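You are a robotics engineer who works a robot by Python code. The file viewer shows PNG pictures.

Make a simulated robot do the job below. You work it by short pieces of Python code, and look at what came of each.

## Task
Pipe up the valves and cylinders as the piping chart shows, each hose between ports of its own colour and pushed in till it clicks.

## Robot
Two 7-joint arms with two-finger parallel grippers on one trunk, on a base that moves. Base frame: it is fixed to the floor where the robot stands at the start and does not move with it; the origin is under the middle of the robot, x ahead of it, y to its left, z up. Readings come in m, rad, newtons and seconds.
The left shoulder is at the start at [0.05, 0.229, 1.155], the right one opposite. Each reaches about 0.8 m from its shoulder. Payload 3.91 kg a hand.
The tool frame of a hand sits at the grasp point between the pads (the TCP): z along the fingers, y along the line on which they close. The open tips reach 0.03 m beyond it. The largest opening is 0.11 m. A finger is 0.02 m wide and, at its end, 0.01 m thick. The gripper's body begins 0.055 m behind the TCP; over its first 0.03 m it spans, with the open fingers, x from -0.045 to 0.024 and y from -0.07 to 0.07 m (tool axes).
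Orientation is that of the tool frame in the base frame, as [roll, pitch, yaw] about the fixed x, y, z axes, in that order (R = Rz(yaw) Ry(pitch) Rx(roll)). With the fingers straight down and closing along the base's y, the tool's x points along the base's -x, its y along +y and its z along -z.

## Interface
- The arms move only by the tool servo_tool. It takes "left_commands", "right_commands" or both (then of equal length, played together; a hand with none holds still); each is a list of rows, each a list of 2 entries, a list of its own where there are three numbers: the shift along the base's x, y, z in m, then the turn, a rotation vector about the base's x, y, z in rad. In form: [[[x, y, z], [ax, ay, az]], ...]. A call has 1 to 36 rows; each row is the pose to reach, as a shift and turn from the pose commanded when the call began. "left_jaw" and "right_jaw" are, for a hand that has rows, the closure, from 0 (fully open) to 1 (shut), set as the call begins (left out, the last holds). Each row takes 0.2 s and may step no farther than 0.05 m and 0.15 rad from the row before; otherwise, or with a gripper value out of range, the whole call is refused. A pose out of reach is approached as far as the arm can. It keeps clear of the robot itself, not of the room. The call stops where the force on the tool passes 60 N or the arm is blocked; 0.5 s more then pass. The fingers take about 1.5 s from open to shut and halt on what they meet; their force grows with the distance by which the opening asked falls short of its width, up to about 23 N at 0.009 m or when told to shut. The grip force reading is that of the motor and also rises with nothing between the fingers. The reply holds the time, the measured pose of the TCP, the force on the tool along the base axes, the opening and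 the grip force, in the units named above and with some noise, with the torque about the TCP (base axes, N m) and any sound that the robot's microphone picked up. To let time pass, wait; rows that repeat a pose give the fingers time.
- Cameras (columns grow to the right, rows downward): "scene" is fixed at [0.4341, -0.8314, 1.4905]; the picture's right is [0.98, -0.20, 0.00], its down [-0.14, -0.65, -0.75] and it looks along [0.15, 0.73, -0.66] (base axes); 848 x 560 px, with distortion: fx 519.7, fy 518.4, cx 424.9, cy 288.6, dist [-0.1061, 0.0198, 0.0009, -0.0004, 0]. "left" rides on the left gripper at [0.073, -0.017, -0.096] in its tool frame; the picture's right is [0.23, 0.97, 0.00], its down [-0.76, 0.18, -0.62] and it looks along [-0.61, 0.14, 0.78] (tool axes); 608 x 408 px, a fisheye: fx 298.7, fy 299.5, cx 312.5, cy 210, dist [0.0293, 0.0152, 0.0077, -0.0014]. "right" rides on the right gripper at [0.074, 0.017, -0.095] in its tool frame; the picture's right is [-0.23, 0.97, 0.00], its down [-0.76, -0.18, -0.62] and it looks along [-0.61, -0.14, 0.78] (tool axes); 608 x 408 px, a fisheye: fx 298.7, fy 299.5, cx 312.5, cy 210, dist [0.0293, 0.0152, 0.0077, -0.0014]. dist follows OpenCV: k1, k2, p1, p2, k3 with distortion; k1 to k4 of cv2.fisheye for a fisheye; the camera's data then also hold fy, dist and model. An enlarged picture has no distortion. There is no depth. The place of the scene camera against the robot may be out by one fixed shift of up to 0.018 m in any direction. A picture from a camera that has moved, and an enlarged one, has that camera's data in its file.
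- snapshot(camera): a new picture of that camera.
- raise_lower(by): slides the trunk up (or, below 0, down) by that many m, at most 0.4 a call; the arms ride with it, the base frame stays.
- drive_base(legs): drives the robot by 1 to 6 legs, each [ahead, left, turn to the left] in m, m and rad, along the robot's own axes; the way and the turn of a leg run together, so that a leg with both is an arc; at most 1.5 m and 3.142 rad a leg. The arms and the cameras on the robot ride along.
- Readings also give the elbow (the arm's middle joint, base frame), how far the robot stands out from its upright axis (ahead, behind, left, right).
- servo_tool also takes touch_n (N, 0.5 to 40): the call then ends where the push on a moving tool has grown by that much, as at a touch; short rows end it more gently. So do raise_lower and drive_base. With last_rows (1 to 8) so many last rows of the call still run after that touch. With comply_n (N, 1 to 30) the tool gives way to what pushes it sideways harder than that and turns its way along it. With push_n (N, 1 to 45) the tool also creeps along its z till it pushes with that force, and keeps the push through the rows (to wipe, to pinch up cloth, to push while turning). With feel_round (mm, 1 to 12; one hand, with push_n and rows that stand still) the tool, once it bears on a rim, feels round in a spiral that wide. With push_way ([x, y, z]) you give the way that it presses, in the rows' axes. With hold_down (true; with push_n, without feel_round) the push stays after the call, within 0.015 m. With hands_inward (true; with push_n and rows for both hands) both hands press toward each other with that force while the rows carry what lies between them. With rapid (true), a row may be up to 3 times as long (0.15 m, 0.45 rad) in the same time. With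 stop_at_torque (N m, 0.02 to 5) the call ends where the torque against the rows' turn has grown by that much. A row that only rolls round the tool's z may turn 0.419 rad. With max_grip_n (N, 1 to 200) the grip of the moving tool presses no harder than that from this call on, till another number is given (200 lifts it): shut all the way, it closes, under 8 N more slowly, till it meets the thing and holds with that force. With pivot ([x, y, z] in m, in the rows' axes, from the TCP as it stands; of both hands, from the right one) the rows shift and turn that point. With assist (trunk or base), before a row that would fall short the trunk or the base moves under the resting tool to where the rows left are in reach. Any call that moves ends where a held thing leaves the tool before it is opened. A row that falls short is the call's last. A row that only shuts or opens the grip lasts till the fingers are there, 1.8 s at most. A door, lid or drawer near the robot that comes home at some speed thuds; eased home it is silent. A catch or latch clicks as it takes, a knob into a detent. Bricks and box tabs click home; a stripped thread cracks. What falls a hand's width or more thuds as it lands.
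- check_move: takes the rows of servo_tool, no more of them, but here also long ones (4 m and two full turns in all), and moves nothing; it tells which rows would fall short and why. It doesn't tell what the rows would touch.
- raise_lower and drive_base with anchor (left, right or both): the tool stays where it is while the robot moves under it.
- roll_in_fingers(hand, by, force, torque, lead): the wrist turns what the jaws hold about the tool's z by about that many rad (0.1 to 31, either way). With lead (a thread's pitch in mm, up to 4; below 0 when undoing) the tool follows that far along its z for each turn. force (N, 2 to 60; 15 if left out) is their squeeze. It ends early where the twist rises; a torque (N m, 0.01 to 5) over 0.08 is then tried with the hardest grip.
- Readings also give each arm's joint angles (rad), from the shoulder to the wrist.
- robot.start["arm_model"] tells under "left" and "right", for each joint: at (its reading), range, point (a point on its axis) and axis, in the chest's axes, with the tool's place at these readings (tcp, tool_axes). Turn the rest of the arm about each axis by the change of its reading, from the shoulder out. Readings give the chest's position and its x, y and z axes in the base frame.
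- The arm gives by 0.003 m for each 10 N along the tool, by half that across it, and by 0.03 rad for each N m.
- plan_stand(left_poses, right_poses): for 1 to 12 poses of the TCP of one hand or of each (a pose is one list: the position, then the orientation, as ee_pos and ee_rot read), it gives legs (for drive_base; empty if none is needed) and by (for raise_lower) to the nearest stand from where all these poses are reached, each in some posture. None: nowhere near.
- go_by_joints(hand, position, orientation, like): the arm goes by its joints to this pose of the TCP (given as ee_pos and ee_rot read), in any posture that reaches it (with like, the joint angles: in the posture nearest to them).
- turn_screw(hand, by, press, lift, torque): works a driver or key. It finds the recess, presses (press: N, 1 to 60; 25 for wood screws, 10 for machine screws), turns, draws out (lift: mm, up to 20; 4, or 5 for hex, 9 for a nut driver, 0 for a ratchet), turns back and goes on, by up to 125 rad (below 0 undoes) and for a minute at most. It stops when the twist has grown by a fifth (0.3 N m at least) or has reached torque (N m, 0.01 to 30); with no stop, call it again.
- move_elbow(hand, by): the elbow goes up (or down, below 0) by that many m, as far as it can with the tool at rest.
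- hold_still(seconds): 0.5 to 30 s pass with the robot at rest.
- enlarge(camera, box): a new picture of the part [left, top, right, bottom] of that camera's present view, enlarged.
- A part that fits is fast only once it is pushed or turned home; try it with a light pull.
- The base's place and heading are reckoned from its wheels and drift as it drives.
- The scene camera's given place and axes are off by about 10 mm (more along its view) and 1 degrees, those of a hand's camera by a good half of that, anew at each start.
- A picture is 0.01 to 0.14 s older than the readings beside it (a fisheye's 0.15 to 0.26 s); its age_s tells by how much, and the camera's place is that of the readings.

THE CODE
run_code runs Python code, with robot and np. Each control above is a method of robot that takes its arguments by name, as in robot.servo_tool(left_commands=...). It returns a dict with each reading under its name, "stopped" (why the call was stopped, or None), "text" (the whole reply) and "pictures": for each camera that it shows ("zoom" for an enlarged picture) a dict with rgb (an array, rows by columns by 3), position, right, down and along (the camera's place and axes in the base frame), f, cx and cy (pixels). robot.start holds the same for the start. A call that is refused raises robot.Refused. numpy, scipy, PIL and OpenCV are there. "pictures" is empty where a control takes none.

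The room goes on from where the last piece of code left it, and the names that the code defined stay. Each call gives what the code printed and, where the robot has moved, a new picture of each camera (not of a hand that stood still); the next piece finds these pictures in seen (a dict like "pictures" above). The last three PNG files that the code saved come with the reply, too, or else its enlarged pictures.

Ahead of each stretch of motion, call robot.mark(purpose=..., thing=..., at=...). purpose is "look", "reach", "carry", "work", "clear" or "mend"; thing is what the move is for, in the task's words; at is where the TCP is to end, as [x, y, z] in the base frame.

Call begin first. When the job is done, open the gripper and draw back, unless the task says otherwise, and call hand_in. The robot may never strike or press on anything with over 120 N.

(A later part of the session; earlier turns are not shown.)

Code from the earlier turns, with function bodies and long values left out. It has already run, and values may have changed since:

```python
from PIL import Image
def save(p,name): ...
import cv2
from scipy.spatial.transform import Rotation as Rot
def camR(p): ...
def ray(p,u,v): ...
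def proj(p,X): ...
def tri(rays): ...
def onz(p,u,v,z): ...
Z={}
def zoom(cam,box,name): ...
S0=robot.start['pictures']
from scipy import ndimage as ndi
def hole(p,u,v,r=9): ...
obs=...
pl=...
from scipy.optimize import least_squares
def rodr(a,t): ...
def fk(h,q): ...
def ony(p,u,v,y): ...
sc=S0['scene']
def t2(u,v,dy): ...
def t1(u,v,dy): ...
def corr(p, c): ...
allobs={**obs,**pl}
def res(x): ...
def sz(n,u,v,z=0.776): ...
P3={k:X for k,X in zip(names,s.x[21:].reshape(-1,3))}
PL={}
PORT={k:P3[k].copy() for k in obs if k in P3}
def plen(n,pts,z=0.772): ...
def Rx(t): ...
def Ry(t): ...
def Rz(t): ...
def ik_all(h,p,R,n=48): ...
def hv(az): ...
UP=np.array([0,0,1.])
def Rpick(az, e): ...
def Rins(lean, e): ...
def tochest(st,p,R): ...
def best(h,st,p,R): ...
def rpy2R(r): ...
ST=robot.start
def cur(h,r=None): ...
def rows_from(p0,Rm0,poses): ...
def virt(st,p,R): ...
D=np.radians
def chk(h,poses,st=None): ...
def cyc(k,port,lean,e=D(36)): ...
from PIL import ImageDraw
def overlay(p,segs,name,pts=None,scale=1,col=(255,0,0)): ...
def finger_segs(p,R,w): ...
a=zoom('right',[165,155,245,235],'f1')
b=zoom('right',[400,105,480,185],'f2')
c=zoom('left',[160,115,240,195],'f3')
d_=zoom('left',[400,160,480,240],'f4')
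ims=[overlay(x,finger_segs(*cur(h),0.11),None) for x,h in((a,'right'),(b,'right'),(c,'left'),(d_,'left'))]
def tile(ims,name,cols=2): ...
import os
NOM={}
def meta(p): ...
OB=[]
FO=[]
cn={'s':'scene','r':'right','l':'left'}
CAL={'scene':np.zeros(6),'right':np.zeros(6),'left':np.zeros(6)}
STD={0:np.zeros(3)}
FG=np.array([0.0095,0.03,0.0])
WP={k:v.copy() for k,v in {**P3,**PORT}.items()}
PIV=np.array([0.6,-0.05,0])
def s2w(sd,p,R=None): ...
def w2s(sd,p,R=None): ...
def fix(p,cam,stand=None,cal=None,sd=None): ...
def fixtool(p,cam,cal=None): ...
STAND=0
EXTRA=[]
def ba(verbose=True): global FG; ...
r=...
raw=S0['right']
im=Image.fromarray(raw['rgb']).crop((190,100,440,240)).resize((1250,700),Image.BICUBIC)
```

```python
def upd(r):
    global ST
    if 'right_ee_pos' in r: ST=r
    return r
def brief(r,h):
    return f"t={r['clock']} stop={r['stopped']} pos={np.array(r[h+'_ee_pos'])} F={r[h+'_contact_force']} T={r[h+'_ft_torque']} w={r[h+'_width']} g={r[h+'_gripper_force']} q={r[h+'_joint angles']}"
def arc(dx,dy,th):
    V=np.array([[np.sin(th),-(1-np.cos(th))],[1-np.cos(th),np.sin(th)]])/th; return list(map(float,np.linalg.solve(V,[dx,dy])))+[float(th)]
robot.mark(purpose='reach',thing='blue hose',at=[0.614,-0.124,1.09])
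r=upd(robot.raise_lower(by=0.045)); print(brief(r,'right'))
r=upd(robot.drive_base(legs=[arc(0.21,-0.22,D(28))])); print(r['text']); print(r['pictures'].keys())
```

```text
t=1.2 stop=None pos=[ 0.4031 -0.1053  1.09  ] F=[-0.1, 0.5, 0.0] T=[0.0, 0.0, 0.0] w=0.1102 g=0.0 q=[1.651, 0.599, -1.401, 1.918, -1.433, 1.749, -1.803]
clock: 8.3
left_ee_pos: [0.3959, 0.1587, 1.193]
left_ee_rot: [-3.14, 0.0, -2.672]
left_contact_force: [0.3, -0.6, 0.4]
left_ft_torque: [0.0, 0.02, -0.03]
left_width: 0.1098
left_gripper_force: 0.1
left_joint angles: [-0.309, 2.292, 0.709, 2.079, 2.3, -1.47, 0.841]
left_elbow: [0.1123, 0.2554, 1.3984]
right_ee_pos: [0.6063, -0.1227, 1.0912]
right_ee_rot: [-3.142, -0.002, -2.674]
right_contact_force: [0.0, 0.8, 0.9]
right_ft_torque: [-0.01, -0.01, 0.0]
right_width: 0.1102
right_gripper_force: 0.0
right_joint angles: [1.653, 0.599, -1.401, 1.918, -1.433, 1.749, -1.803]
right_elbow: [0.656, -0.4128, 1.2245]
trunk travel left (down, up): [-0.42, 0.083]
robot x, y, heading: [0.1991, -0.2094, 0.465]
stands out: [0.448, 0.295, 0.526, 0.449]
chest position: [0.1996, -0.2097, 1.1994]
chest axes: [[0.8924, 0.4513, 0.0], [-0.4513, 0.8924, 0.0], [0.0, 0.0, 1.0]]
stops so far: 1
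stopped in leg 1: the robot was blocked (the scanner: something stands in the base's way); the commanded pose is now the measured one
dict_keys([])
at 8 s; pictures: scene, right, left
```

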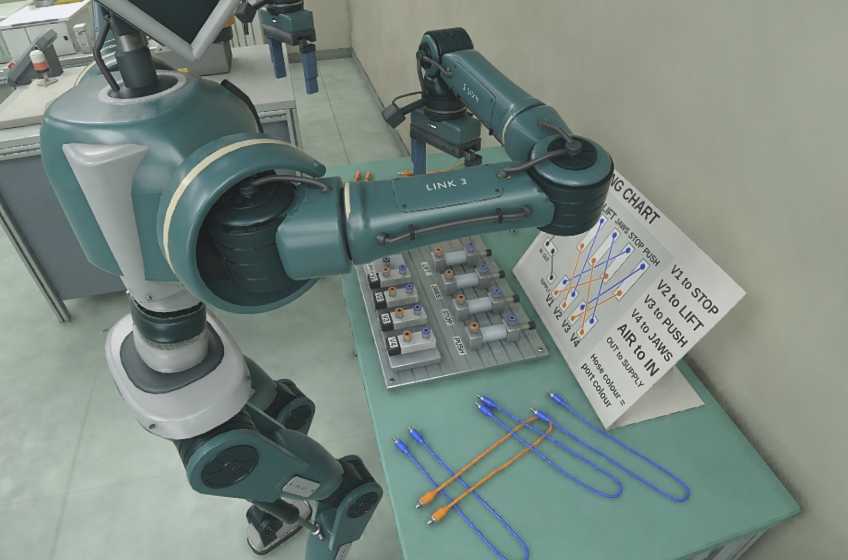

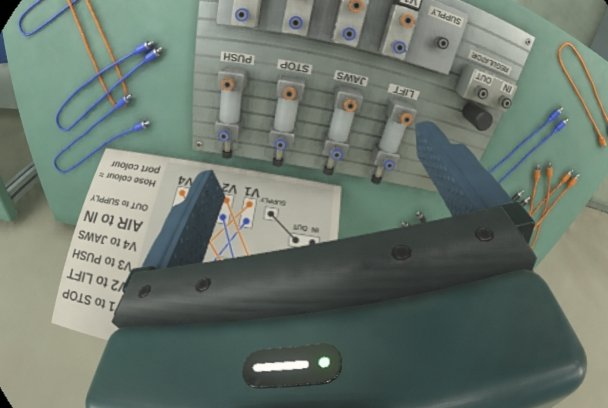

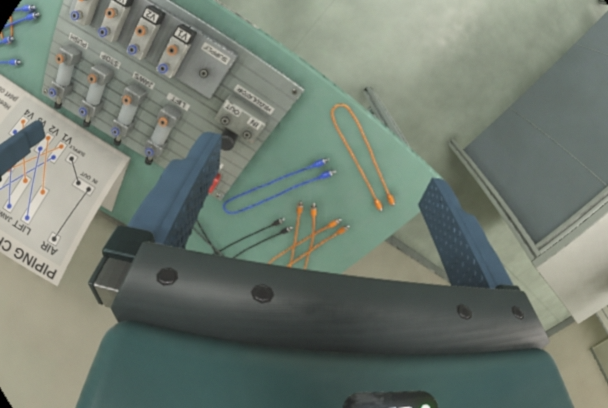

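```python
STAND=1; STD[1]=np.zeros(3)
for h in('left','right'):
    p,R=cur(h); cp=seen[h]; print(h,R.T@(cp['position']-p),'\n',(R.T@camR(cp)).T)
def enl(cam,box): return robot.enlarge(camera=cam,box=[int(round(b)) for b in box])['pictures']['zoom']
def snap(cam): return robot.snapshot(camera=cam)['pictures'][cam]
def enl_at(cam,raw,X,half=40):
    uv=proj(fix(raw,cam),X)[0]; H,W=raw['rgb'].shape[:2]
    if not(3<uv[0]<W-3 and 3<uv[1]<H-3): return None
    l=min(max(uv[0]-half,0),W-2*half); t=min(max(uv[1]-half,0),H-2*half)
    return enl(cam,[l,t,l+2*half,t+2*half])
def ortho(pf,C,half=0.02,res=0.0001,ex=(1,0,0),ey=(0,1,0)):
    n=int(round(half/res)); g=np.arange(-n,n+1)*res; A,B=np.meshgrid(g,g)
    X=np.array(C)+A.reshape(-1,1)*np.array(ex)+B.reshape(-1,1)*np.array(ey)
    uv=proj(pf,X).astype(np.float32).reshape(2*n+1,2*n+1,2)
    return cv2.remap(np.ascontiguousarray(pf['rgb']),uv[...,0],uv[...,1],cv2.INTER_LINEAR)
ims=[]
raw=seen['right']
for k in ['PUSHo','PUSHb','STOPo','LIFTb','V1b','SUP','OUT','IN']:
    z=enl_at('right',raw,WP[k]); ims.append(Image.fromarray(ortho(fix(z,'right'),WP[k])))
tile(ims,'o.png',4)
```

```text
left [ 0.074  -0.0181 -0.0956] 
 [[ 0.2282  0.9737 -0.0013]
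 [-0.7601  0.1774 -0.6252]
 [-0.6085  0.1436  0.7805]]
right [ 0.0723  0.0178 -0.0945] 
 [[-0.2268  0.9739 -0.0002]
 [-0.7602 -0.1771 -0.6251]
 [-0.6088 -0.1416  0.7805]]
at 8 s; pictures: o.png
```

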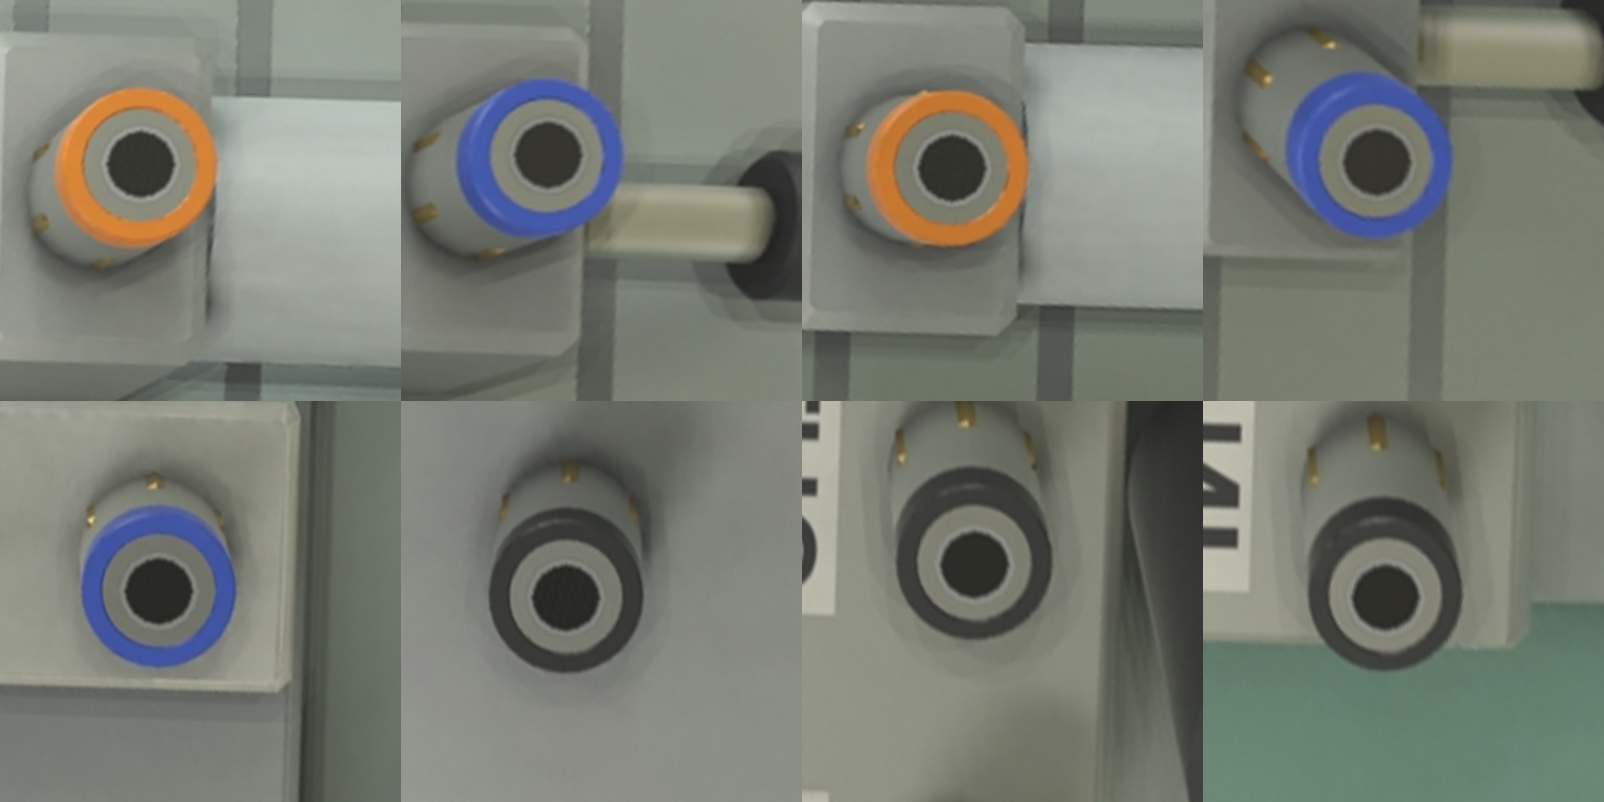

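```python
_g=np.arange(-52,53)*0.1; _r=np.hypot(*np.meshgrid(_g,_g))
TPL=ndi.gaussian_filter(np.where(_r<3.35,0.,1.),1.5).astype(np.float32); TM=(_r<5.1).astype(np.float32)
def find_port(cam,raw,k,search=0.008,half=40):
    z=enl_at(cam,raw,WP[k],half)
    if z is None: return None
    pf=fix(z,cam); o=ortho(pf,WP[k],half=search+0.0052); g=o.astype(np.float32).mean(2)
    m=cv2.matchTemplate(g,TPL,cv2.TM_CCOEFF_NORMED,mask=TM); m=np.nan_to_num(m,nan=0,posinf=0,neginf=0)
    iy,ix=np.unravel_index(m.argmax(),m.shape); n=(m.shape[0]-1)/2
    if not(0<iy<m.shape[0]-1 and 0<ix<m.shape[1]-1): return None
    sub=lambda a,b,c:0.5*(a-c)/(a-2*b+c+1e-12)
    dx=(ix+sub(*m[iy,ix-1:ix+2])-n)*1e-4; dy=(iy+sub(*m[iy-1:iy+2,ix])-n)*1e-4
    X=WP[k]+[dx,dy,0]; return dict(z=z,uv=proj(pf,X)[0],d=np.array([dx,dy]),score=float(m.max()),o=o,X=X)
PORTS=list(obs)
def add_ports(cam,raw,keys=None,search=0.008,thr=0.9,half=40,quiet=False,add=True):
    out={}
    for k in keys or PORTS:
        f=find_port(cam,raw,k,search,half)
        if f and f['score']>thr:
            if add: OB.append((cam,STAND if cam!='scene' else 0,meta(f['z']),k,f['uv'],0.6))
            out[k]=f
    if not quiet: print(cam,' '.join(f"{k}({f['d'][0]*1e3:.1f},{f['d'][1]*1e3:.1f}|{f['score']:.2f})" for k,f in out.items()))
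    return out
a=add_ports('right',seen['right'],search=0.011); b=add_ports('left',seen['left'],search=0.011)
src=open if False else None
ba()
for k in obs: print(k,WP[k])
```

```text
right V1o(-4.4,-0.5|0.98) V1b(-4.2,-1.0|0.97) V2o(-5.2,-0.7|0.95) V2b(-5.0,-1.2|0.95) V3b(-5.7,-1.5|0.95) V4b(-6.6,-1.7|0.98) SUP(-3.6,-0.4|0.98) IN(-1.8,-0.4|0.98) OUT(-2.8,-3.7|0.99) LIFTo(-3.3,-3.0|0.97) LIFTb(-2.6,-3.8|0.98) JAWSo(-4.1,-2.7|0.97) JAWSb(-3.4,-3.9|0.99) STOPo(-5.0,-3.2|0.97) STOPb(-4.4,-4.2|0.98) PUSHo(-6.0,-3.6|0.98) PUSHb(-5.3,-4.5|0.99)
left V1o(-2.8,3.9|0.97) V1b(-2.8,3.6|0.98) V2o(-3.6,4.1|0.98) V2b(-3.6,3.8|0.98) V3o(-4.4,4.1|0.98) V3b(-4.4,3.7|0.98) V4b(-5.1,3.9|0.98) SUP(-2.4,4.3|0.97) IN(-1.1,3.9|0.97) OUT(-0.4,-1.9|0.98) LIFTo(-2.4,1.3|0.98) LIFTb(-2.4,0.5|0.98) JAWSo(-3.0,2.1|0.98) JAWSb(-3.1,0.9|0.98) STOPo(-4.1,2.1|0.98) STOPb(-4.1,1.4|0.98) PUSHo(-5.0,2.2|0.97) PUSHb(-5.0,1.5|0.97)
cost 36.4 n 656 FG [ 0.0097  0.0302 -0.0001] z [0.7841 0.8374 0.8356] +- [0.0015 0.0014 0.0014]
scene [-0.0116  0.0111 -0.0101  0.0155  0.0086  0.0138] +- [0.0021 0.0016 0.0021 0.0012 0.002  0.0019]
right [-0.0019  0.0063 -0.0117  0.0051 -0.0035  0.0165] +- [0.0002 0.0005 0.001  0.0024 0.0013 0.0012]
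left [-0.0068 -0.001  -0.0033 -0.0043 -0.0032  0.0105] +- [0.0002 0.0004 0.0009 0.0017 0.0013 0.0011]
stands {0: array([0., 0., 0.]), 1: array([0.0018, 0.0003, 0.0136])} max view shift 0.00083
worst [(1.1, 'left', 0, 'Od2b'), (1.0, 'right', 0, 'Ba2b'), (0.9, 'right', 0, 'Oa1b'), (0.9, 'right', 0, 'Bd2b'), (0.8, 'right', 0, 'Od2b')]
V1o [ 0.5185 -0.0299  0.8374]
V1b [ 0.5525 -0.0287  0.8374]
V2o [ 0.5207 -0.092   0.8374]
V2b [ 0.5548 -0.0908  0.8374]
V3o [ 0.523  -0.1541  0.8374]
V3b [ 0.557  -0.153   0.8374]
V4o [ 0.5252 -0.2163  0.8374]
V4b [ 0.5592 -0.2152  0.8374]
SUP [0.5284 0.0306 0.8174]
IN [0.5672 0.1492 0.8355]
OUT [0.5689 0.1053 0.8354]
AIR [0.7149 0.1372 0.8316]
LIFTo [0.6382 0.0143 0.8356]
LIFTb [0.7104 0.0169 0.8356]
JAWSo [ 0.6411 -0.0638  0.8356]
JAWSb [ 0.7132 -0.0612  0.8356]
STOPo [ 0.6438 -0.142   0.8356]
STOPb [ 0.7159 -0.1394  0.8356]
PUSHo [ 0.6466 -0.2201  0.8356]
PUSHb [ 0.7187 -0.2176  0.8356]
at 8 s; pictures: 110_zoom.png, 111_zoom.png, 112_zoom.png
```

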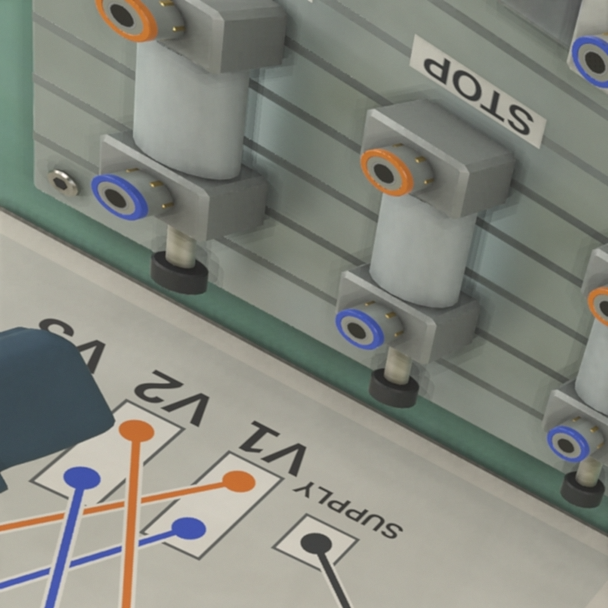

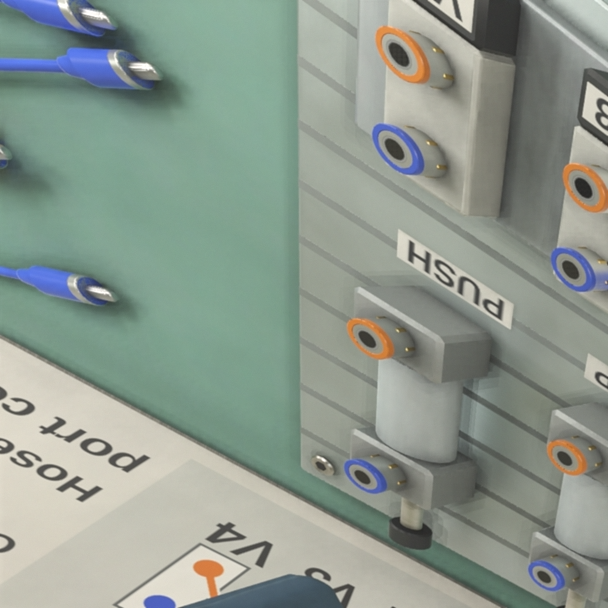

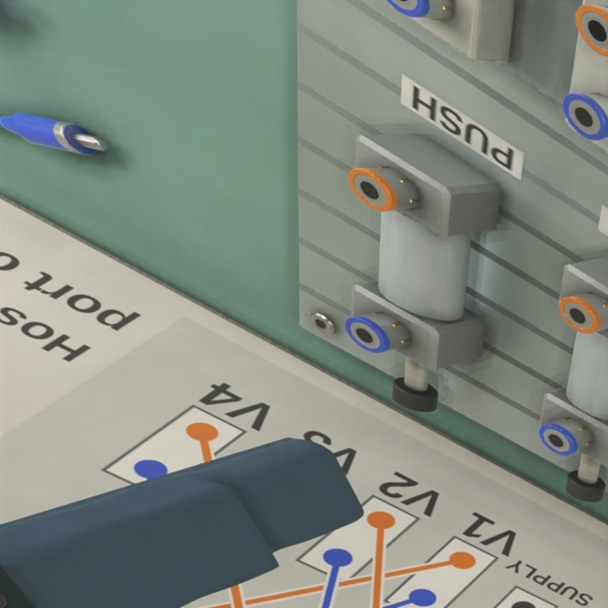

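```python
NS={h:[] for h in('left','right')}
def nomadd(h,r,cp):
    p,R=cur(h,r); NS[h].append((R.T@(cp['position']-p),R.T@camR(cp)))
    NOM[h]=(np.mean([a for a,b in NS[h]],0),Rot.from_matrix([b for a,b in NS[h]]).mean().as_matrix())
for h in NS: nomadd(h,robot.start,S0[h]); nomadd(h,ST,seen[h])
ZP=ZZ[0]
for k,(n,a,b) in dict(Bb1=('s6',(77,193),(190,285)),Bb2=('s6',(90,140),(217,217)),Bc1=('s6',(459,234),(597,323)),Bc2=('s6',(579,116),(701,210)),Kb1=('s7',(434,473),(461,428)),Kb2=('s7',(520,489),(525,440))).items():
    WP[k+'t']=onz(fix(Z[n],'scene'),*a,ZP);WP[k+'b']=onz(fix(Z[n],'scene'),*b,ZP)
for k,(a,b) in dict(Ob1=((511,301),(469,272)),Ob2=((475,333),(432,307))).items():
    WP[k+'t']=onz(fix(Z['l3'],'left',0),*a,ZP);WP[k+'b']=onz(fix(Z['l3'],'left',0),*b,ZP)
for k in PL:
    t,b=WP[k+'t'],WP[k+'b']; u=t-b; u[2]=0; u/=np.linalg.norm(u); c=(t+b)/2; c[2]=ZP; PL[k]=(c,u)
ims=[]
for k,cam in (('Ba1','scene'),('Bb1','scene'),('Bc1','right'),('Bc2','right')):
    c,u=PL[k]; z=enl_at(cam,seen[cam],c,40); o=ortho(fix(z,cam),c,half=0.03,ex=u,ey=np.cross(u,UP)); im=Image.fromarray(o); d=ImageDraw.Draw(im)
    for i in range(0,601,50): d.line([(i,0),(i,8)],fill='red'); d.line([(0,i),(8,i)],fill='red')
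    ims.append(im)
tile(ims,'o.png',2)
```

```text
at 8 s; pictures: o.png
```

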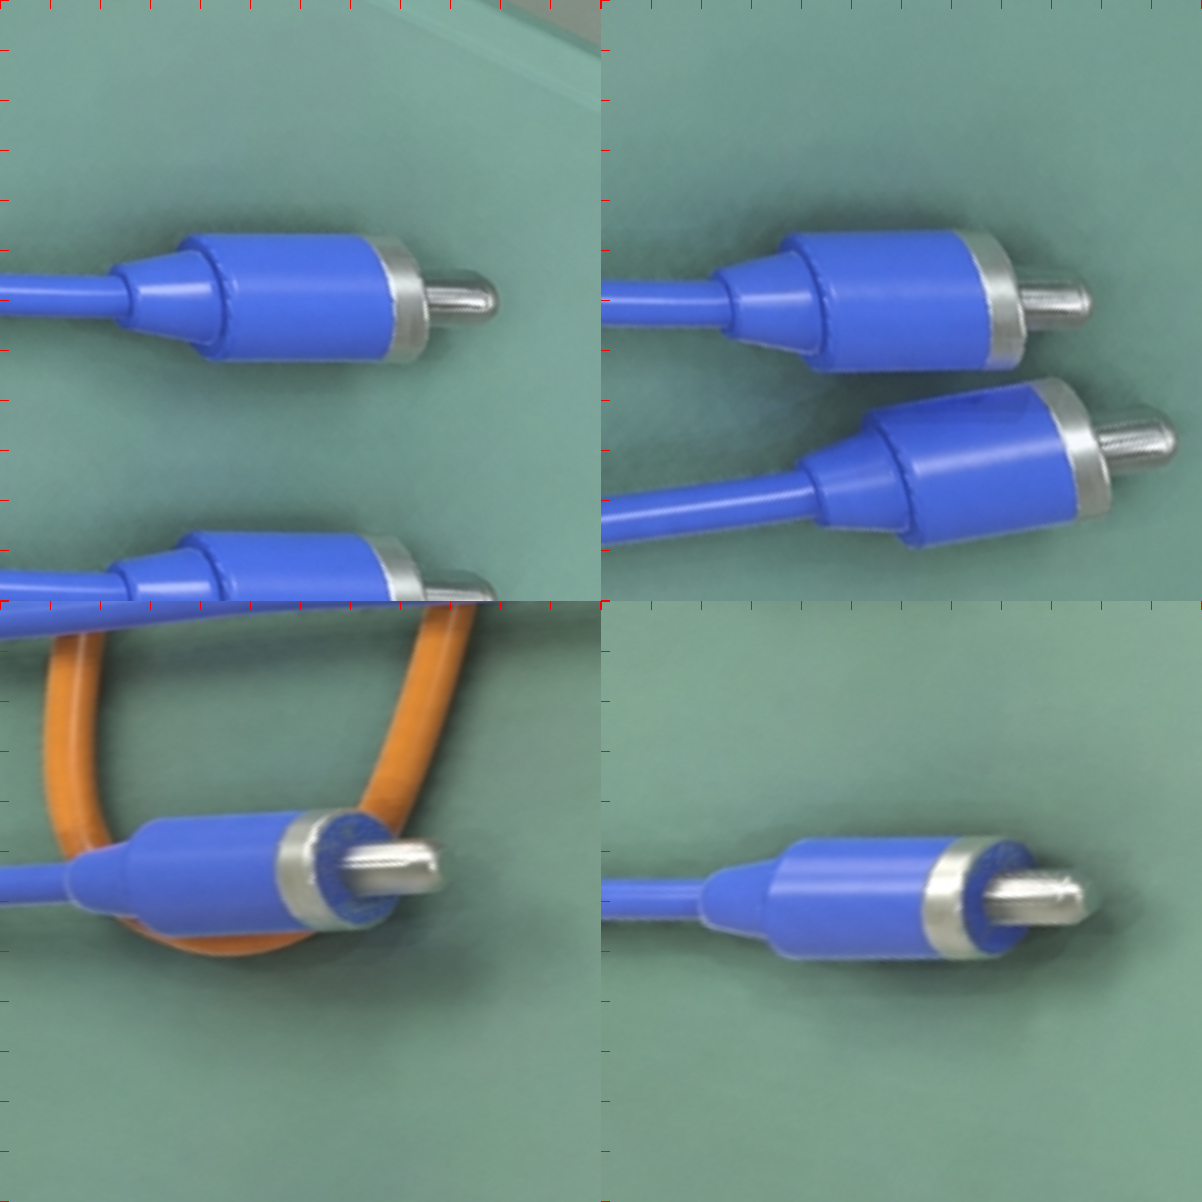

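```python
from scipy.optimize import minimize
from scipy.spatial.transform import Slerp
PARTS=[(-0.026,0.0021,-0.0186,0.0021,1),(-0.0186,0.0028,-0.0105,0.0046,1),(-0.0105,0.0054,-0.0099,0.006,1),(-0.0099,0.006,0.0073,0.006,1),(0.0073,0.0061,0.0104,0.0061,0),(0.0104,0.0052,0.0105,0.0052,1),(0.0105,0.0025,0.0172,0.0025,0),(0.0172,0.0025,0.0187,0.0017,0),(0.0187,0.0017,0.0194,0.0003,0)]
_a=np.linspace(0,2*np.pi,28,endpoint=False)
def circ(c,u,s,r):
    a=np.cross(u,[0.3,0.2,0.93]); a/=np.linalg.norm(a); b=np.cross(u,a); return c+s*u+r*(np.outer(np.cos(_a),a)+np.outer(np.sin(_a),b))
def hulls(pf,c,u):
    sc_=(pf['position']-c)@u; ps=sorted(PARTS,key=lambda p:-abs((p[0]+p[2])/2-sc_))
    pts=proj(pf,np.vstack([np.vstack([circ(c,u,p[0],p[1]),circ(c,u,p[2],p[3])]) for p in ps])).reshape(len(ps),-1,2)
    return [(cv2.convexHull(np.round(q*16).astype(np.int32)),p[4]) for q,p in zip(pts,ps)]
def render(pf,c,u):
    M=np.zeros(pf['rgb'].shape[:2],np.uint8)
    for hl,v in hulls(pf,c,u): cv2.fillConvexPoly(M,hl,255*v,cv2.LINE_AA,4)
    return M
def cmask(rgb,col):
    x=cv2.GaussianBlur(np.ascontiguousarray(rgb),(0,0),0.8).astype(np.float32); r,g,b=x[...,0],x[...,1],x[...,2]
    if col=='B': v=((b-g)/(b+25)-0.17)/0.12
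    elif col=='O': v=((r-0.5*(g+b))/(r+25)-0.15)/0.15
    else: v=np.minimum((95-x.max(2))/25,(0.13-np.abs(g-r)/(g+10))/0.06)
    return np.clip(0.5+v*0.5,0,1) if col!='K' else np.clip(v,0,1)
def fmask(pf,tp,tR,w):
    M=np.zeros(pf['rgb'].shape[:2],np.uint8)
    for sg in(1,-1):
        for (z0,z1,t,a) in((0.0305,0.002,0.0105,0.0103),(0.002,-0.045,0.016,0.0115)):
            X=np.array([[sx*a,sg*(w/2-0.0002+dy),z] for sx in(1,-1) for dy in(0,t) for z in(z0,z1)])
            cv2.fillConvexPoly(M,cv2.convexHull(np.round(proj(pf,tp+X@tR.T)).astype(np.int32)),1)
    return M>0
def fitplug(views,col,f,x0,steps):
    """views: list of (pf,dontcare); f(x)->(c,u)"""
    W=[]
    for pf,dc in views:
        w=2*cmask(pf['rgb'],col)-1
        if dc is not None: w[dc]=0
        W.append(w.astype(np.float32))
    x0=np.array(x0,float); steps=np.array(steps,float)
    def cost(y):
        c,u=f(x0+y*steps); return -sum(float((render(pf,c,u)*w).sum())/255*(np.linalg.norm(pf['position']-c)/pf['f']*1e3)**2 for (pf,dc),w in zip(views,W))
    y=np.zeros(len(x0))
    for sc_ in(1.5,0.4):
        o=minimize(cost,y,method='Nelder-Mead',options=dict(initial_simplex=np.vstack([y,y+sc_*np.eye(len(y))]),xatol=0.02,fatol=0.02,maxfev=400)); y=o.x
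    return x0+y*steps,-o.fun
def showplug(pf,c,u,size=400,extra=None,half=0.03):
    im=np.ascontiguousarray(pf['rgb']).copy()
    for hl,v in hulls(pf,c,u): cv2.polylines(im,[hl],True,(255,40,40) if v else (255,255,0),1,cv2.LINE_AA,4)
    if extra is not None:
        for X in extra: cv2.polylines(im,[np.round(proj(pf,X)*16).astype(np.int32)],True,(0,255,255),1,cv2.LINE_AA,4)
    q=proj(pf,c)[0]; r=half/((c-pf['position'])@pf['along'])*pf['f']
    return Image.fromarray(im).crop((int(q[0]-r),int(q[1]-r),int(q[0]+r),int(q[1]+r))).resize((size,size),Image.BICUBIC)
def dirv(az,el=0): return hv(az)*np.cos(el)+UP*np.sin(el)
azof=lambda u:float(np.arctan2(u[1],u[0]))
# motion
CMD={h:cur(h) for h in('left','right')}
def rang(A,B): return np.linalg.norm(Rot.from_matrix(A@B.T).as_rotvec())
def mkpath(start,wps,v=0.035,w=0.12,blend=0.02,ease=True,nmax=36):
    pts=[start]+list(wps); k=v/w
    seg=[max(np.hypot(np.linalg.norm(b[0]-a[0]),k*rang(a[1],b[1])),1e-6) for a,b in zip(pts[:-1],pts[1:])]
    t=np.r_[0,np.cumsum(seg)]; N=400; tt=np.linspace(0,t[-1],N)
    P=np.array([np.interp(tt,t,[p[0][i] for p in pts]) for i in range(3)]).T
    Q=Slerp(t,Rot.from_matrix([p[1] for p in pts]))(np.clip(tt,0,t[-1])).as_quat()
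    for i in range(1,N):
        if Q[i]@Q[i-1]<0: Q[i]*=-1
    Y=np.c_[P,Q]
    if len(wps)>1 and blend>0:
        Yp=np.vstack([2*Y[0]-Y[:0:-1],Y,2*Y[-1]-Y[-2::-1]]); Y=ndi.gaussian_filter1d(Yp,blend/t[-1]*N,axis=0)[N-1:2*N-1]
    P=Y[:,:3]; RR=Rot.from_quat(Y[:,3:])
    ds=np.maximum(np.linalg.norm(np.diff(P,axis=0),axis=1),k*np.linalg.norm((RR[1:]*RR[:-1].inv()).as_rotvec(),axis=1)); S=np.r_[0,np.cumsum(ds+1e-12)]
    for n in range(1,200):
        wt=np.minimum(1,np.minimum(np.arange(1,n+1),np.arange(n,0,-1))/3.) if ease else np.ones(n)
        if S[-1]*wt.max()/wt.sum()<=v: break
    ss=np.cumsum(wt)/wt.sum()*S[-1]; Yi=np.array([np.interp(ss,S,Y[:,i]) for i in range(7)]).T
    out=[(y[:3],Rot.from_quat(y[3:]).as_matrix()) for y in Yi]; out[-1]=wps[-1]; return out
LOG=[]
def run(h,poses,jaw=None,check=True,**kw):
    """poses in the robot's own base frame"""
    if check and len(poses)>1:
        ck=robot.check_move(**{h+'_commands':rows_from(*CMD[h],poses[::-1][::int(np.ceil(len(poses)/36))][::-1])})['text']
        if 'every row is in reach' not in ck: raise RuntimeError(ck)
    for i in range(0,len(poses),36):
        a={h+'_commands':rows_from(*CMD[h],poses[i:i+36])}
        if jaw is not None: a[h+'_jaw']=float(np.clip(1-jaw/0.11,0,1))
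        r=upd(robot.servo_tool(**a,**kw)); LOG.append(r)
        special=r['stopped'] or 'push_n' in kw or 'comply_n' in kw
        CMD[h]=cur(h) if special else poses[i:i+36][-1]
        extra=[l for l in r['text'].split('\n') if not l.startswith(('clock','left_','right_','trunk','robot x','stands','chest','stops so'))]
        print(brief(r,h),'|',' '.join(extra))
        if r['stopped']: break
    return r
def W2(p,R): return w2s(STD[STAND],np.array(p,float),R)
def go(h,wps,jaw=None,v=0.035,w=0.12,blend=0.02,ease=True,**kw):
    return run(h,mkpath(CMD[h],[W2(*x) for x in wps],v,w,blend,ease),jaw,**kw)
def toolw(h,cp):  # tool pose in the world from a picture's data
    Rc=Rot.from_matrix(camR(cp)).as_matrix(); R=Rc@NOM[h][1].T; return s2w(STD[STAND],np.array(cp['position'])-R@NOM[h][0],R)
E=D(36)
def grasp_pt(e=None,hh=0.0055,sA=0.0015):
    e=e or E; return np.array([-0.0097+hh*np.cos(e)-sA*np.sin(e),0,0.0302-hh*np.sin(e)-sA*np.cos(e)])
def pickpose(c,az,e=None,hh=0.0055,sA=0.0015,pitch=0):
    e=e or E; R=Rpick(az,e-pitch); return c-R@grasp_pt(e,hh,sA),R
ims=[]
for k in('Bc2',):
    c,u=PL[k]; vs=[(fix(enl_at(cam,seen[cam],c,40),cam),None) for cam in('scene','right')]
    x,sc_=fitplug(vs,'B',lambda x:(x[:3],dirv(x[3])),np.r_[c,azof(u)],[0.001]*3+[0.03]); print(k,c,x,sc_)
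    ims+=[showplug(v[0],x[:3],dirv(x[3])) for v in vs]; PL[k]=(x[:3],dirv(x[3]))
tile(ims,'o.png',2)
c,u=PL['Bc2']; p,R=pickpose(c,azof(u)); pre=p+0.04*UP-0.015*u
path=mkpath(CMD['right'],[W2(pre+0.08*UP-0.02*u,R),W2(pre,R)]); print(len(path),pre,robot.check_move(right_commands=rows_from(*CMD['right'],path))['text'])
```

```text
Bc2 [ 0.7493 -0.3704  0.7841] [ 0.7494 -0.371   0.784   2.0679] 734.8503351862836
19 [ 0.7648 -0.3994  0.8441] every row is in reach
at 8 s; pictures: scene, o.png
```

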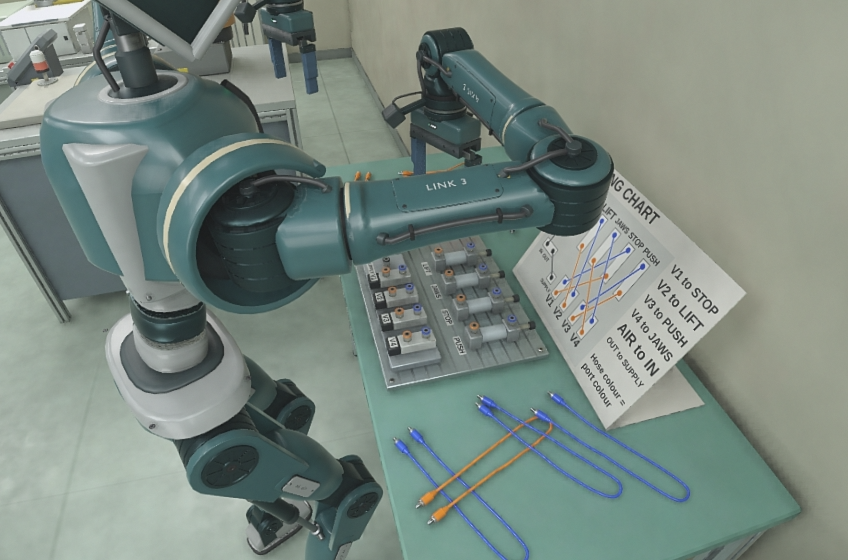

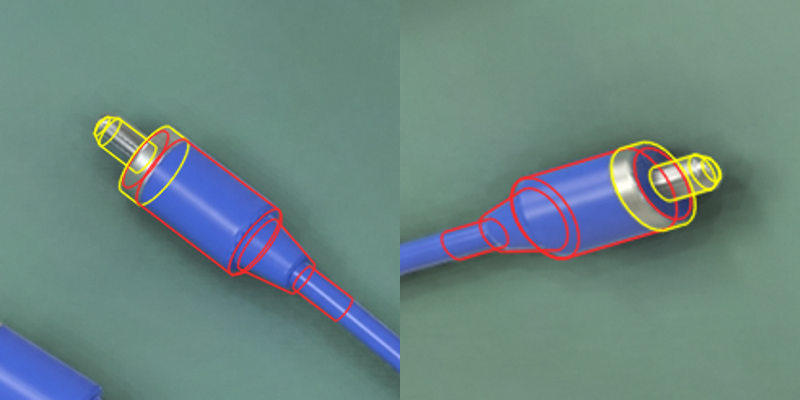

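```python
pt=fixtool(S0['right'],'right')
for uv in [(128,275),(113,326),(515,205),(535,268),(110,335),(88,400),(548,280),(586,370)]:
    o,d=ray(pt,*uv); print(uv,o+d*(0.023-o[0])/d[0])
ZT=ZP-0.006
cs=fix(sc,'scene')
CH0=onz(cs,513,269,ZT);CH1=onz(cs,606,427,ZT);CH2=onz(cs,704,405,ZT); print(CH0,CH1,CH2)
CT1=tri([ray(cs,745,293),ray(fix(seen['right'],'right'),52,323)]); print(CT1)
CT0=tri([ray(cs,598,155),ray(fix(seen['left'],'left'),55,287)]); print(CT0)
print(onz(cs,343,166,ZT),onz(cs,403,558,ZT),onz(cs,388,388,ZT),onz(cs,549,353,ZT))
```

```text
(128, 275) [ 0.023  -0.0567 -0.0546]
(113, 326) [ 0.023  -0.0527 -0.0738]
(515, 205) [ 0.023   0.0581 -0.0548]
(535, 268) [ 0.023   0.0523 -0.0747]
(110, 335) [ 0.023  -0.0523 -0.0767]
(88, 400) [ 0.023  -0.051  -0.0952]
(548, 280) [ 0.023   0.0535 -0.0784]
(586, 370) [ 0.023   0.0512 -0.098 ]
[ 0.8002 -0.0168  0.7781] [ 0.808  -0.4401  0.7781] [ 0.9946 -0.4421  0.7781]
(array([ 0.9526, -0.4424,  1.0426]), [0.0009364934169510076, 0.0009364934169509504])
(array([ 0.9442, -0.0252,  1.0444]), [0.0026564659628344604, 0.002656465962834973])
[0.4842 0.5541 0.7781] [ 0.4483 -0.5684  0.7781] [ 0.4777 -0.28    0.7781] [ 0.7799 -0.2668  0.7781]
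at 8 s; pictures: none, as the robot has not moved
```

```python
def boxpts(x,y,z,n=4): return np.array([[a,b,c] for a in np.linspace(*x,n) for b in np.linspace(*y,n+3) for c in np.linspace(*z,n)])
def gpts(h):
    cy=0.018 if h=='right' else -0.018
    cam=boxpts((-0.014,0.014),(-0.015,0.015),(-0.026,0.0),3)@Ry(-D(38)).T+[0.073,cy,-0.096]
    wr=np.array([[0.04*np.cos(a),0.04*np.sin(a),z] for a in _a[::2] for z in(-0.125,-0.15,-0.19,-0.23)])
    return np.vstack([boxpts((-0.024,0.024),(-0.058,0.058),(-0.075,-0.054)),boxpts((-0.024,0.024),(-0.054,0.054),(-0.12,-0.075)),boxpts((-0.046,-0.024),(-0.022,0.022),(-0.1,-0.056)),cam,wr])
GP={h:gpts(h) for h in('left','right')}
DONE=[]
def boxd(X,lo,hi):
    d=np.maximum(np.array(lo)-X,X-np.array(hi)); return np.linalg.norm(np.maximum(d,0),axis=1)+np.minimum(d.max(1),0)
def clear(h,poses,world=False):
    o={}
    for p,R in poses:
        if not world: p,R=s2w(STD[STAND],p,R)
        X=p+GP[h]@R.T
        a=(0.807+0.02*(-0.44-X[:,1])+0.545*(X[:,2]-0.778)-X[:,0])*0.878; b=np.maximum(-0.443-X[:,1],X[:,1]+0.015); c=X[:,2]-1.047
        dd=np.c_[a,b,c]; ch=np.linalg.norm(np.maximum(dd,0),axis=1)+np.minimum(dd.max(1),0)
        v=dict(chart=ch.min(),table=(X[:,2]-ZT).min(),panel=min(boxd(X,(0.47,-0.24,0.7),(0.78,0.17,0.838)).min(),boxd(X,(0.59,0.105,0.7),(0.625,0.145,0.845)).min(),boxd(X,(0.46,-0.28,0.7),(0.78,0.2,0.8)).min()))
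        for k in DONE: v['plugs']=min(v.get('plugs',1),boxd(X,WP[k]+[-0.006,-0.006,0],WP[k]+[0.006,0.006,0.031]).min())
        for k in v: o[k]=min(o.get(k,9),v[k])
    return {k:round(float(x),4) for k,x in o.items()}
c,u=PL['Bc1']; vs=[(fix(enl_at(cam,seen[cam],c,40),cam),None) for cam in('scene','right')]
x,sc_=fitplug(vs,'B',lambda x:(x[:3],dirv(x[3],x[4])),np.r_[c+[0,0,0.003],azof(u),0],[0.001]*3+[0.03,0.03]); print(c,x,sc_)
tile([showplug(v[0],x[:3],dirv(x[3],x[4])) for v in vs],'o.png',2); PL['Bc1']=(x[:3],dirv(x[3],x[4]))
c,u=PL['Bc1']; p,R=pickpose(c,azof(u),pitch=x[4]); pre=p+0.04*UP-0.015*u
path=mkpath(CMD['right'],[W2(pre+0.08*UP-0.02*u,R),W2(pre,R)]); print(len(path),pre,clear('right',path),clear('right',[(p,R)],True))
```

```text
[ 0.7102 -0.3956  0.7841] [ 0.709  -0.3985  0.7876  2.2372  0.0503] 783.6272319291213
18 [ 0.7295 -0.4246  0.846 ] {'chart': 0.03, 'table': 0.0599, 'panel': 0.1644} {'chart': 0.0186, 'table': 0.0207, 'panel': 0.1347}
at 8 s; pictures: o.png
```

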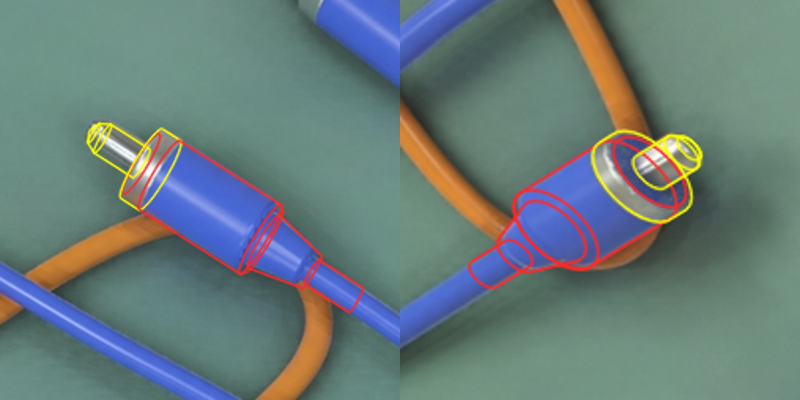

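```python
robot.mark(purpose='reach',thing='blue hose, first plug',at=list(map(float,W2(p,R)[0])))
r=run('right',path,jaw=0.028); print(r['pictures'].keys(), r['right_elbow'], r['chest position'], CMD['right'][0])
```

```text
t=12.2 stop=None pos=[ 0.7228 -0.4256  0.8464] F=[0.4, 0.5, 0.1] T=[-0.02, 0.0, 0.0] w=0.0281 g=0.2 q=[0.876, 1.166, -1.459, 0.967, -0.611, 1.555, -2.285] | right joints allow a turn about the tool's z of: [5.411, -0.698]
dict_keys([]) [0.5687, -0.5894, 1.1153] [0.2003, -0.2104, 1.202] [ 0.7226 -0.4266  0.846 ]
at 12 s; pictures: scene, right
```

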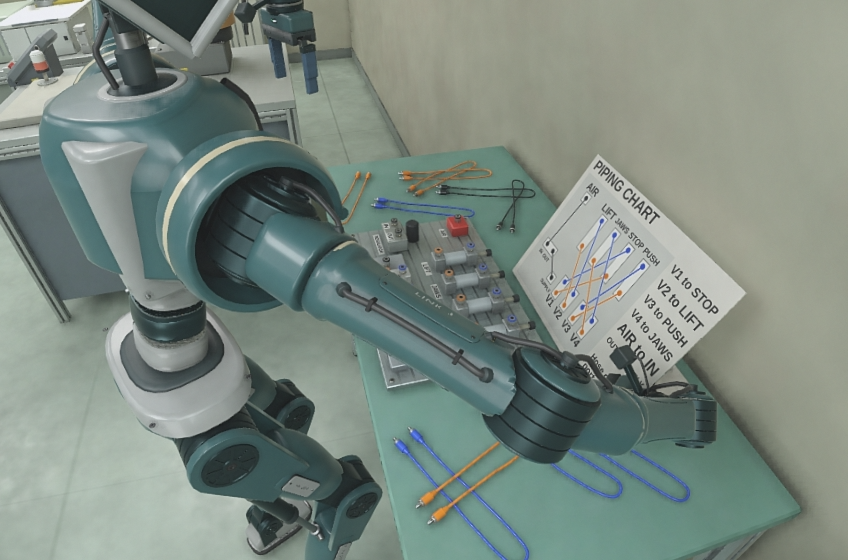

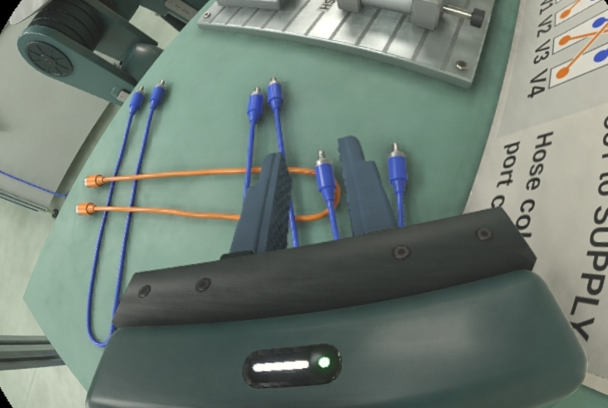

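```python
nomadd('right',ST,seen['right']); print(NS['right'][-1][0])
raw=seen['right']; ims=[]
def centre_obs(k,cam,z,stand=None,dc=None,sig=1.2):
    c,u=PL[k]; pf=fix(z,cam,stand); el=np.arcsin(u[2])
    x,sc_=fitplug([(pf,dc)],k[0],lambda x:(np.r_[x[:2],c[2]],dirv(x[2],el)),np.r_[c[:2],azof(u)],[0.0015,0.0015,0.03])
    cc=np.r_[x[:2],c[2]]; OB.append((cam,(STAND if stand is None else stand) if cam!='scene' else 0,meta(z),k+'c',proj(pf,cc)[0],sig)); WP.setdefault(k+'c',c.copy())
    print(k,cam,(cc-c)*1e3,round(np.degrees(x[2]-azof(u)),1),round(sc_)); return showplug(pf,cc,dirv(x[2],el),250)
for k,n in (('Bc1','s6'),('Bc2','s6'),('Ba1','s8'),('Ba2','s8'),('Oa1','s5'),('Oa2','s5')):
    ims.append(centre_obs(k,'right',enl_at('right',raw,PL[k][0],40))); centre_obs(k,'scene',Z[n])
    if k[:2] in('Ba','Oa'): centre_obs(k,'right',Z['r2'],0)
zf=enl('right',[255,120,375,240]); tile(ims,'o.png',3)
overlay(fixtool(zf,'right'),finger_segs(np.zeros(3),np.eye(3),0.028),'f.png',scale=2)
```

```text
[ 0.073   0.0172 -0.0945]
Bc1 right [-1.3639  3.3606  0.    ] 0.4 284
Bc1 scene [ 0.5342 -0.4157  0.    ] -0.7 333
Bc2 right [-1.3143  3.3708  0.    ] 0.0 334
Bc2 scene [ 0.378  -0.4501  0.    ] -0.3 336
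Ba1 right [-2.4627  2.4093  0.    ] 0.5 583
Ba1 scene [ 0.2269 -0.9911  0.    ] -0.3 327
Ba1 right [0.1468 0.8822 0.    ] -0.2 301
Ba2 right [-2.6203  2.2752  0.    ] 0.7 520
Ba2 scene [-0.0036 -1.2846  0.    ] -0.3 317
Ba2 right [-0.0713  0.7183  0.    ] -0.1 273
Oa1 right [-2.6841  3.3512  0.    ] 0.4 544
Oa1 scene [ 0.0637 -0.0488  0.    ] 0.4 313
Oa1 right [0.7649 0.7164 0.    ] -3.8 600
Oa2 right [-2.9662  3.5899  0.    ] -0.0 561
Oa2 scene [-0.1769  0.3167  0.    ] 0.3 338
Oa2 right [0.5775 1.0049 0.    ] -3.9 629
at 12 s; pictures: o.png, f.png
```

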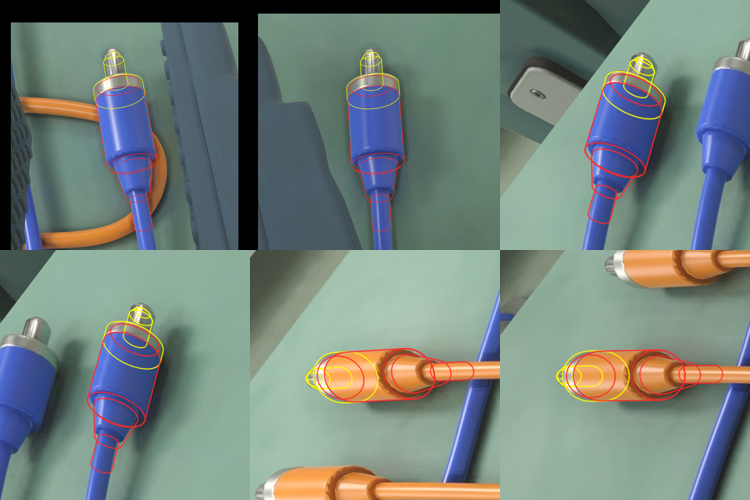

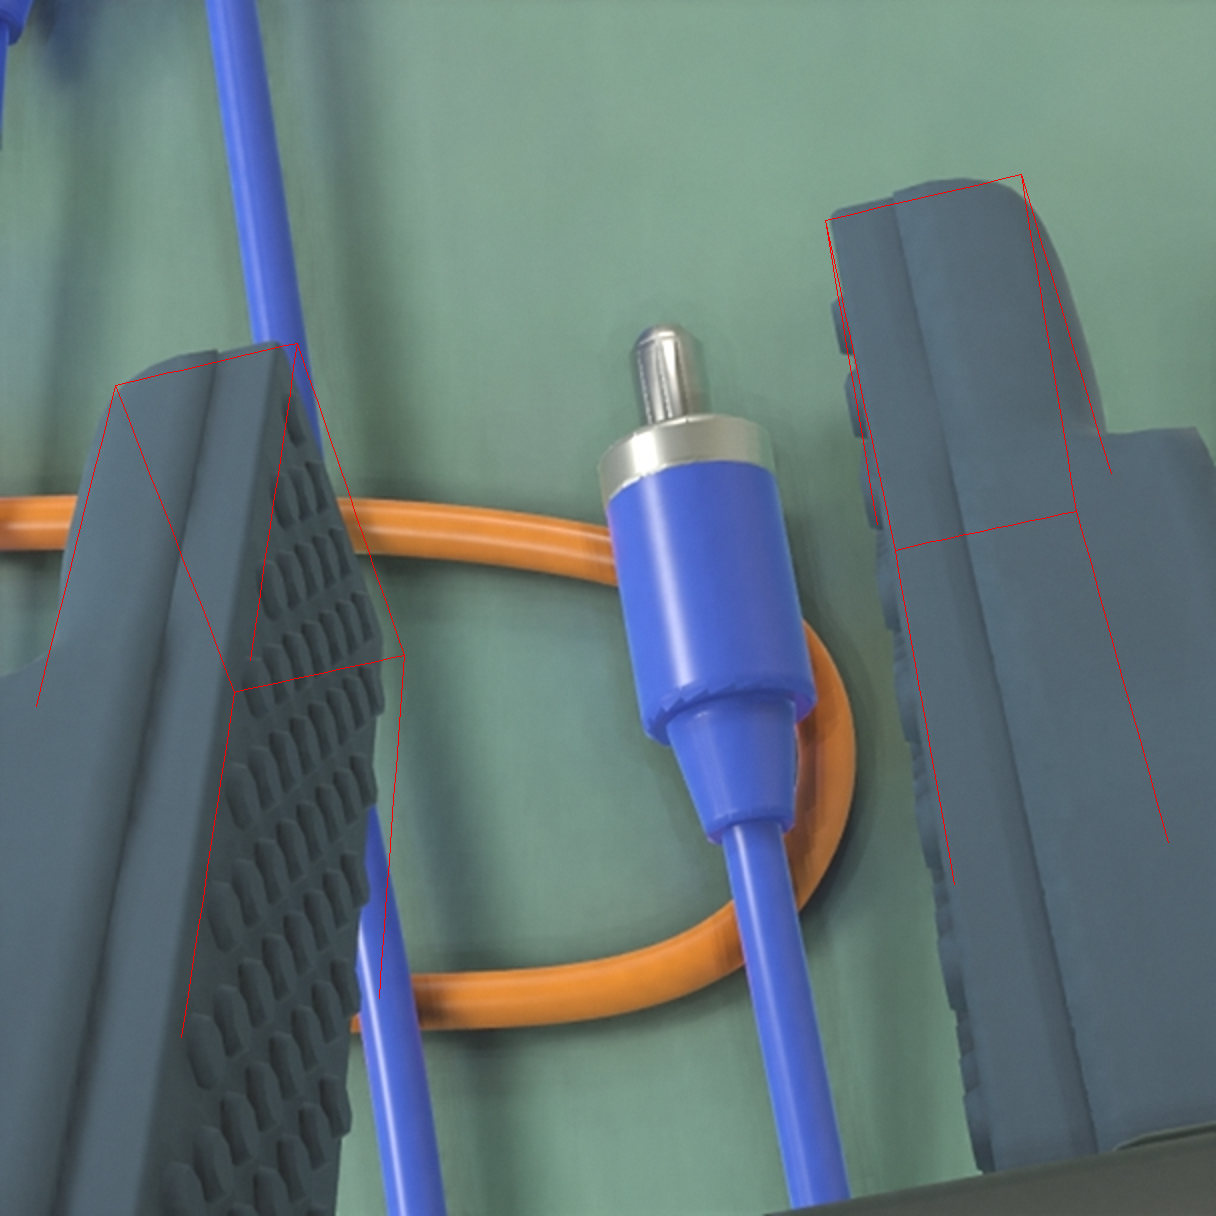

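```python
for sx,sy,uv in [(1,-1,(289,340)),(-1,-1,(386,642)),(1,1,(827,213))]: FO.append(('right',meta(zf),sx,sy,0.028,(np.array(uv)+0.5)/2-0.5))
EXTRA.append(lambda P,cal,std,zz:[(P[k][2]-zz[0])/0.0003 for k in('Bc2c','Ba1c','Ba2c') if k in P])
def scale_prior(P,cal,std,zz):
    return [(np.linalg.norm(P['V1o']-P['V4o'])-0.186)/0.0002,(np.linalg.norm(P['LIFTo']-P['PUSHo'])-0.234)/0.0002]
ba()
print(np.linalg.norm(WP['V1o']-WP['V4o']),np.linalg.norm(WP['LIFTo']-WP['PUSHo']))
for k in('Bc1c','Bc2c','Ba1c','Oa1c','V4b','PUSHb'): print(k,WP[k])
```

```text
cost 42.1 n 734 FG [0.0098 0.03   0.0003] z [0.786  0.8397 0.838 ] +- [0.0006 0.0006 0.0006]
scene [-0.0129  0.009  -0.0067  0.0157  0.0088  0.0127] +- [0.0018 0.0013 0.0015 0.0011 0.0019 0.0013]
right [-0.0017  0.007  -0.0125  0.0057 -0.0023  0.0161] +- [0.0002 0.0004 0.0006 0.0018 0.0011 0.0011]
left [-0.0074 -0.0007 -0.0045 -0.0047 -0.0018  0.01  ] +- [0.0002 0.0004 0.0006 0.0015 0.0012 0.0009]
stands {0: array([0., 0., 0.]), 1: array([0.0014, 0.0003, 0.0135])} max view shift 0.00133
worst [(1.1, 'right', 0, 'Oa1b'), (1.1, 'right', 0, 'Ba2c'), (1.1, 'left', 0, 'Od2b'), (1.0, 'right', 0, 'Oa2c'), (1.0, 'right', 0, 'Ba1c')]
0.1857014851128554 0.233610047882411
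Bc1c [ 0.7085 -0.3961  0.7894]
Bc2c [ 0.7487 -0.3688  0.786 ]
Ba1c [ 0.4778 -0.399   0.7858]
Oa1c [ 0.4959 -0.4928  0.7859]
V4b [ 0.5584 -0.2139  0.8398]
PUSHb [ 0.7172 -0.2161  0.838 ]
at 12 s; pictures: none, as the robot has not moved
```

```python
EXTRA.append(scale_prior); ba(False); ZP=ZZ[0]; ZT=ZP-0.006; print(ZZ,CAL['right'],STD)
def measure(h,k,raw=None,zc=None,half=45):
    raw=raw or snap(h); c,u=PL[k]; c=c.copy(); el=np.arcsin(u[2])
    if zc is not None: c[2]=zc
    z=enl_at(h,raw,c,half); pf=fix(z,h); tp,tR=toolw(h,raw); dc=fmask(pf,tp,tR,ST[h+'_width'])
    x,sc_=fitplug([(pf,dc)],k[0],lambda x:(np.r_[x[:2],c[2]],dirv(x[2],el)),np.r_[c[:2],azof(u)],[0.002,0.002,0.05])
    cc=np.r_[x[:2],c[2]]; print(k,'at',cc,'az',round(np.degrees(x[2]),1),'moved',(cc-c)*1e3,'score',round(sc_)); PL[k]=(cc,dirv(x[2],el))
    off=W2(tp,tR)[0]-CMD[h][0]; print(' tool-cmd mm',off*1e3,'rot',Rot.from_matrix(W2(tp,tR)[1]@CMD[h][1].T).as_rotvec())
    return showplug(pf,cc,PL[k][1],400),off
im,off=measure('right','Bc1',zc=WP['Bc1c'][2])
c,u=PL['Bc1']; p,R=pickpose(c,azof(u),hh=0.0048,pitch=np.arcsin(u[2])); p=p-0.5*off
go('right',[(p+0.012*UP,R),(p,R)],jaw=0.021,v=0.015,blend=0.006,touch_n=3)
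```

```text
[0.786  0.8397 0.838 ] [-0.0017  0.0071 -0.0127  0.0055 -0.0024  0.0161] {0: array([0., 0., 0.]), 1: array([0.0015, 0.0002, 0.0135])}
Bc1 at [ 0.7088 -0.3963  0.7894] az 128.6 moved [-0.1825  2.2274  0.    ] score 278
 tool-cmd mm [-0.3151  1.0738  1.1035] rot [ 0.0042 -0.0015  0.001 ]
t=14.3 stop=None pos=[ 0.7143 -0.4124  0.8084] F=[0.2, 0.1, 0.6] T=[-0.02, 0.02, -0.01] w=0.0211 g=0.1 q=[0.817, 1.082, -1.459, 0.897, -0.609, 1.518, -2.337] | right joints allow a turn about the tool's z of: [5.585, -0.698]
at 14 s; pictures: scene, right, 134_zoom.png
```

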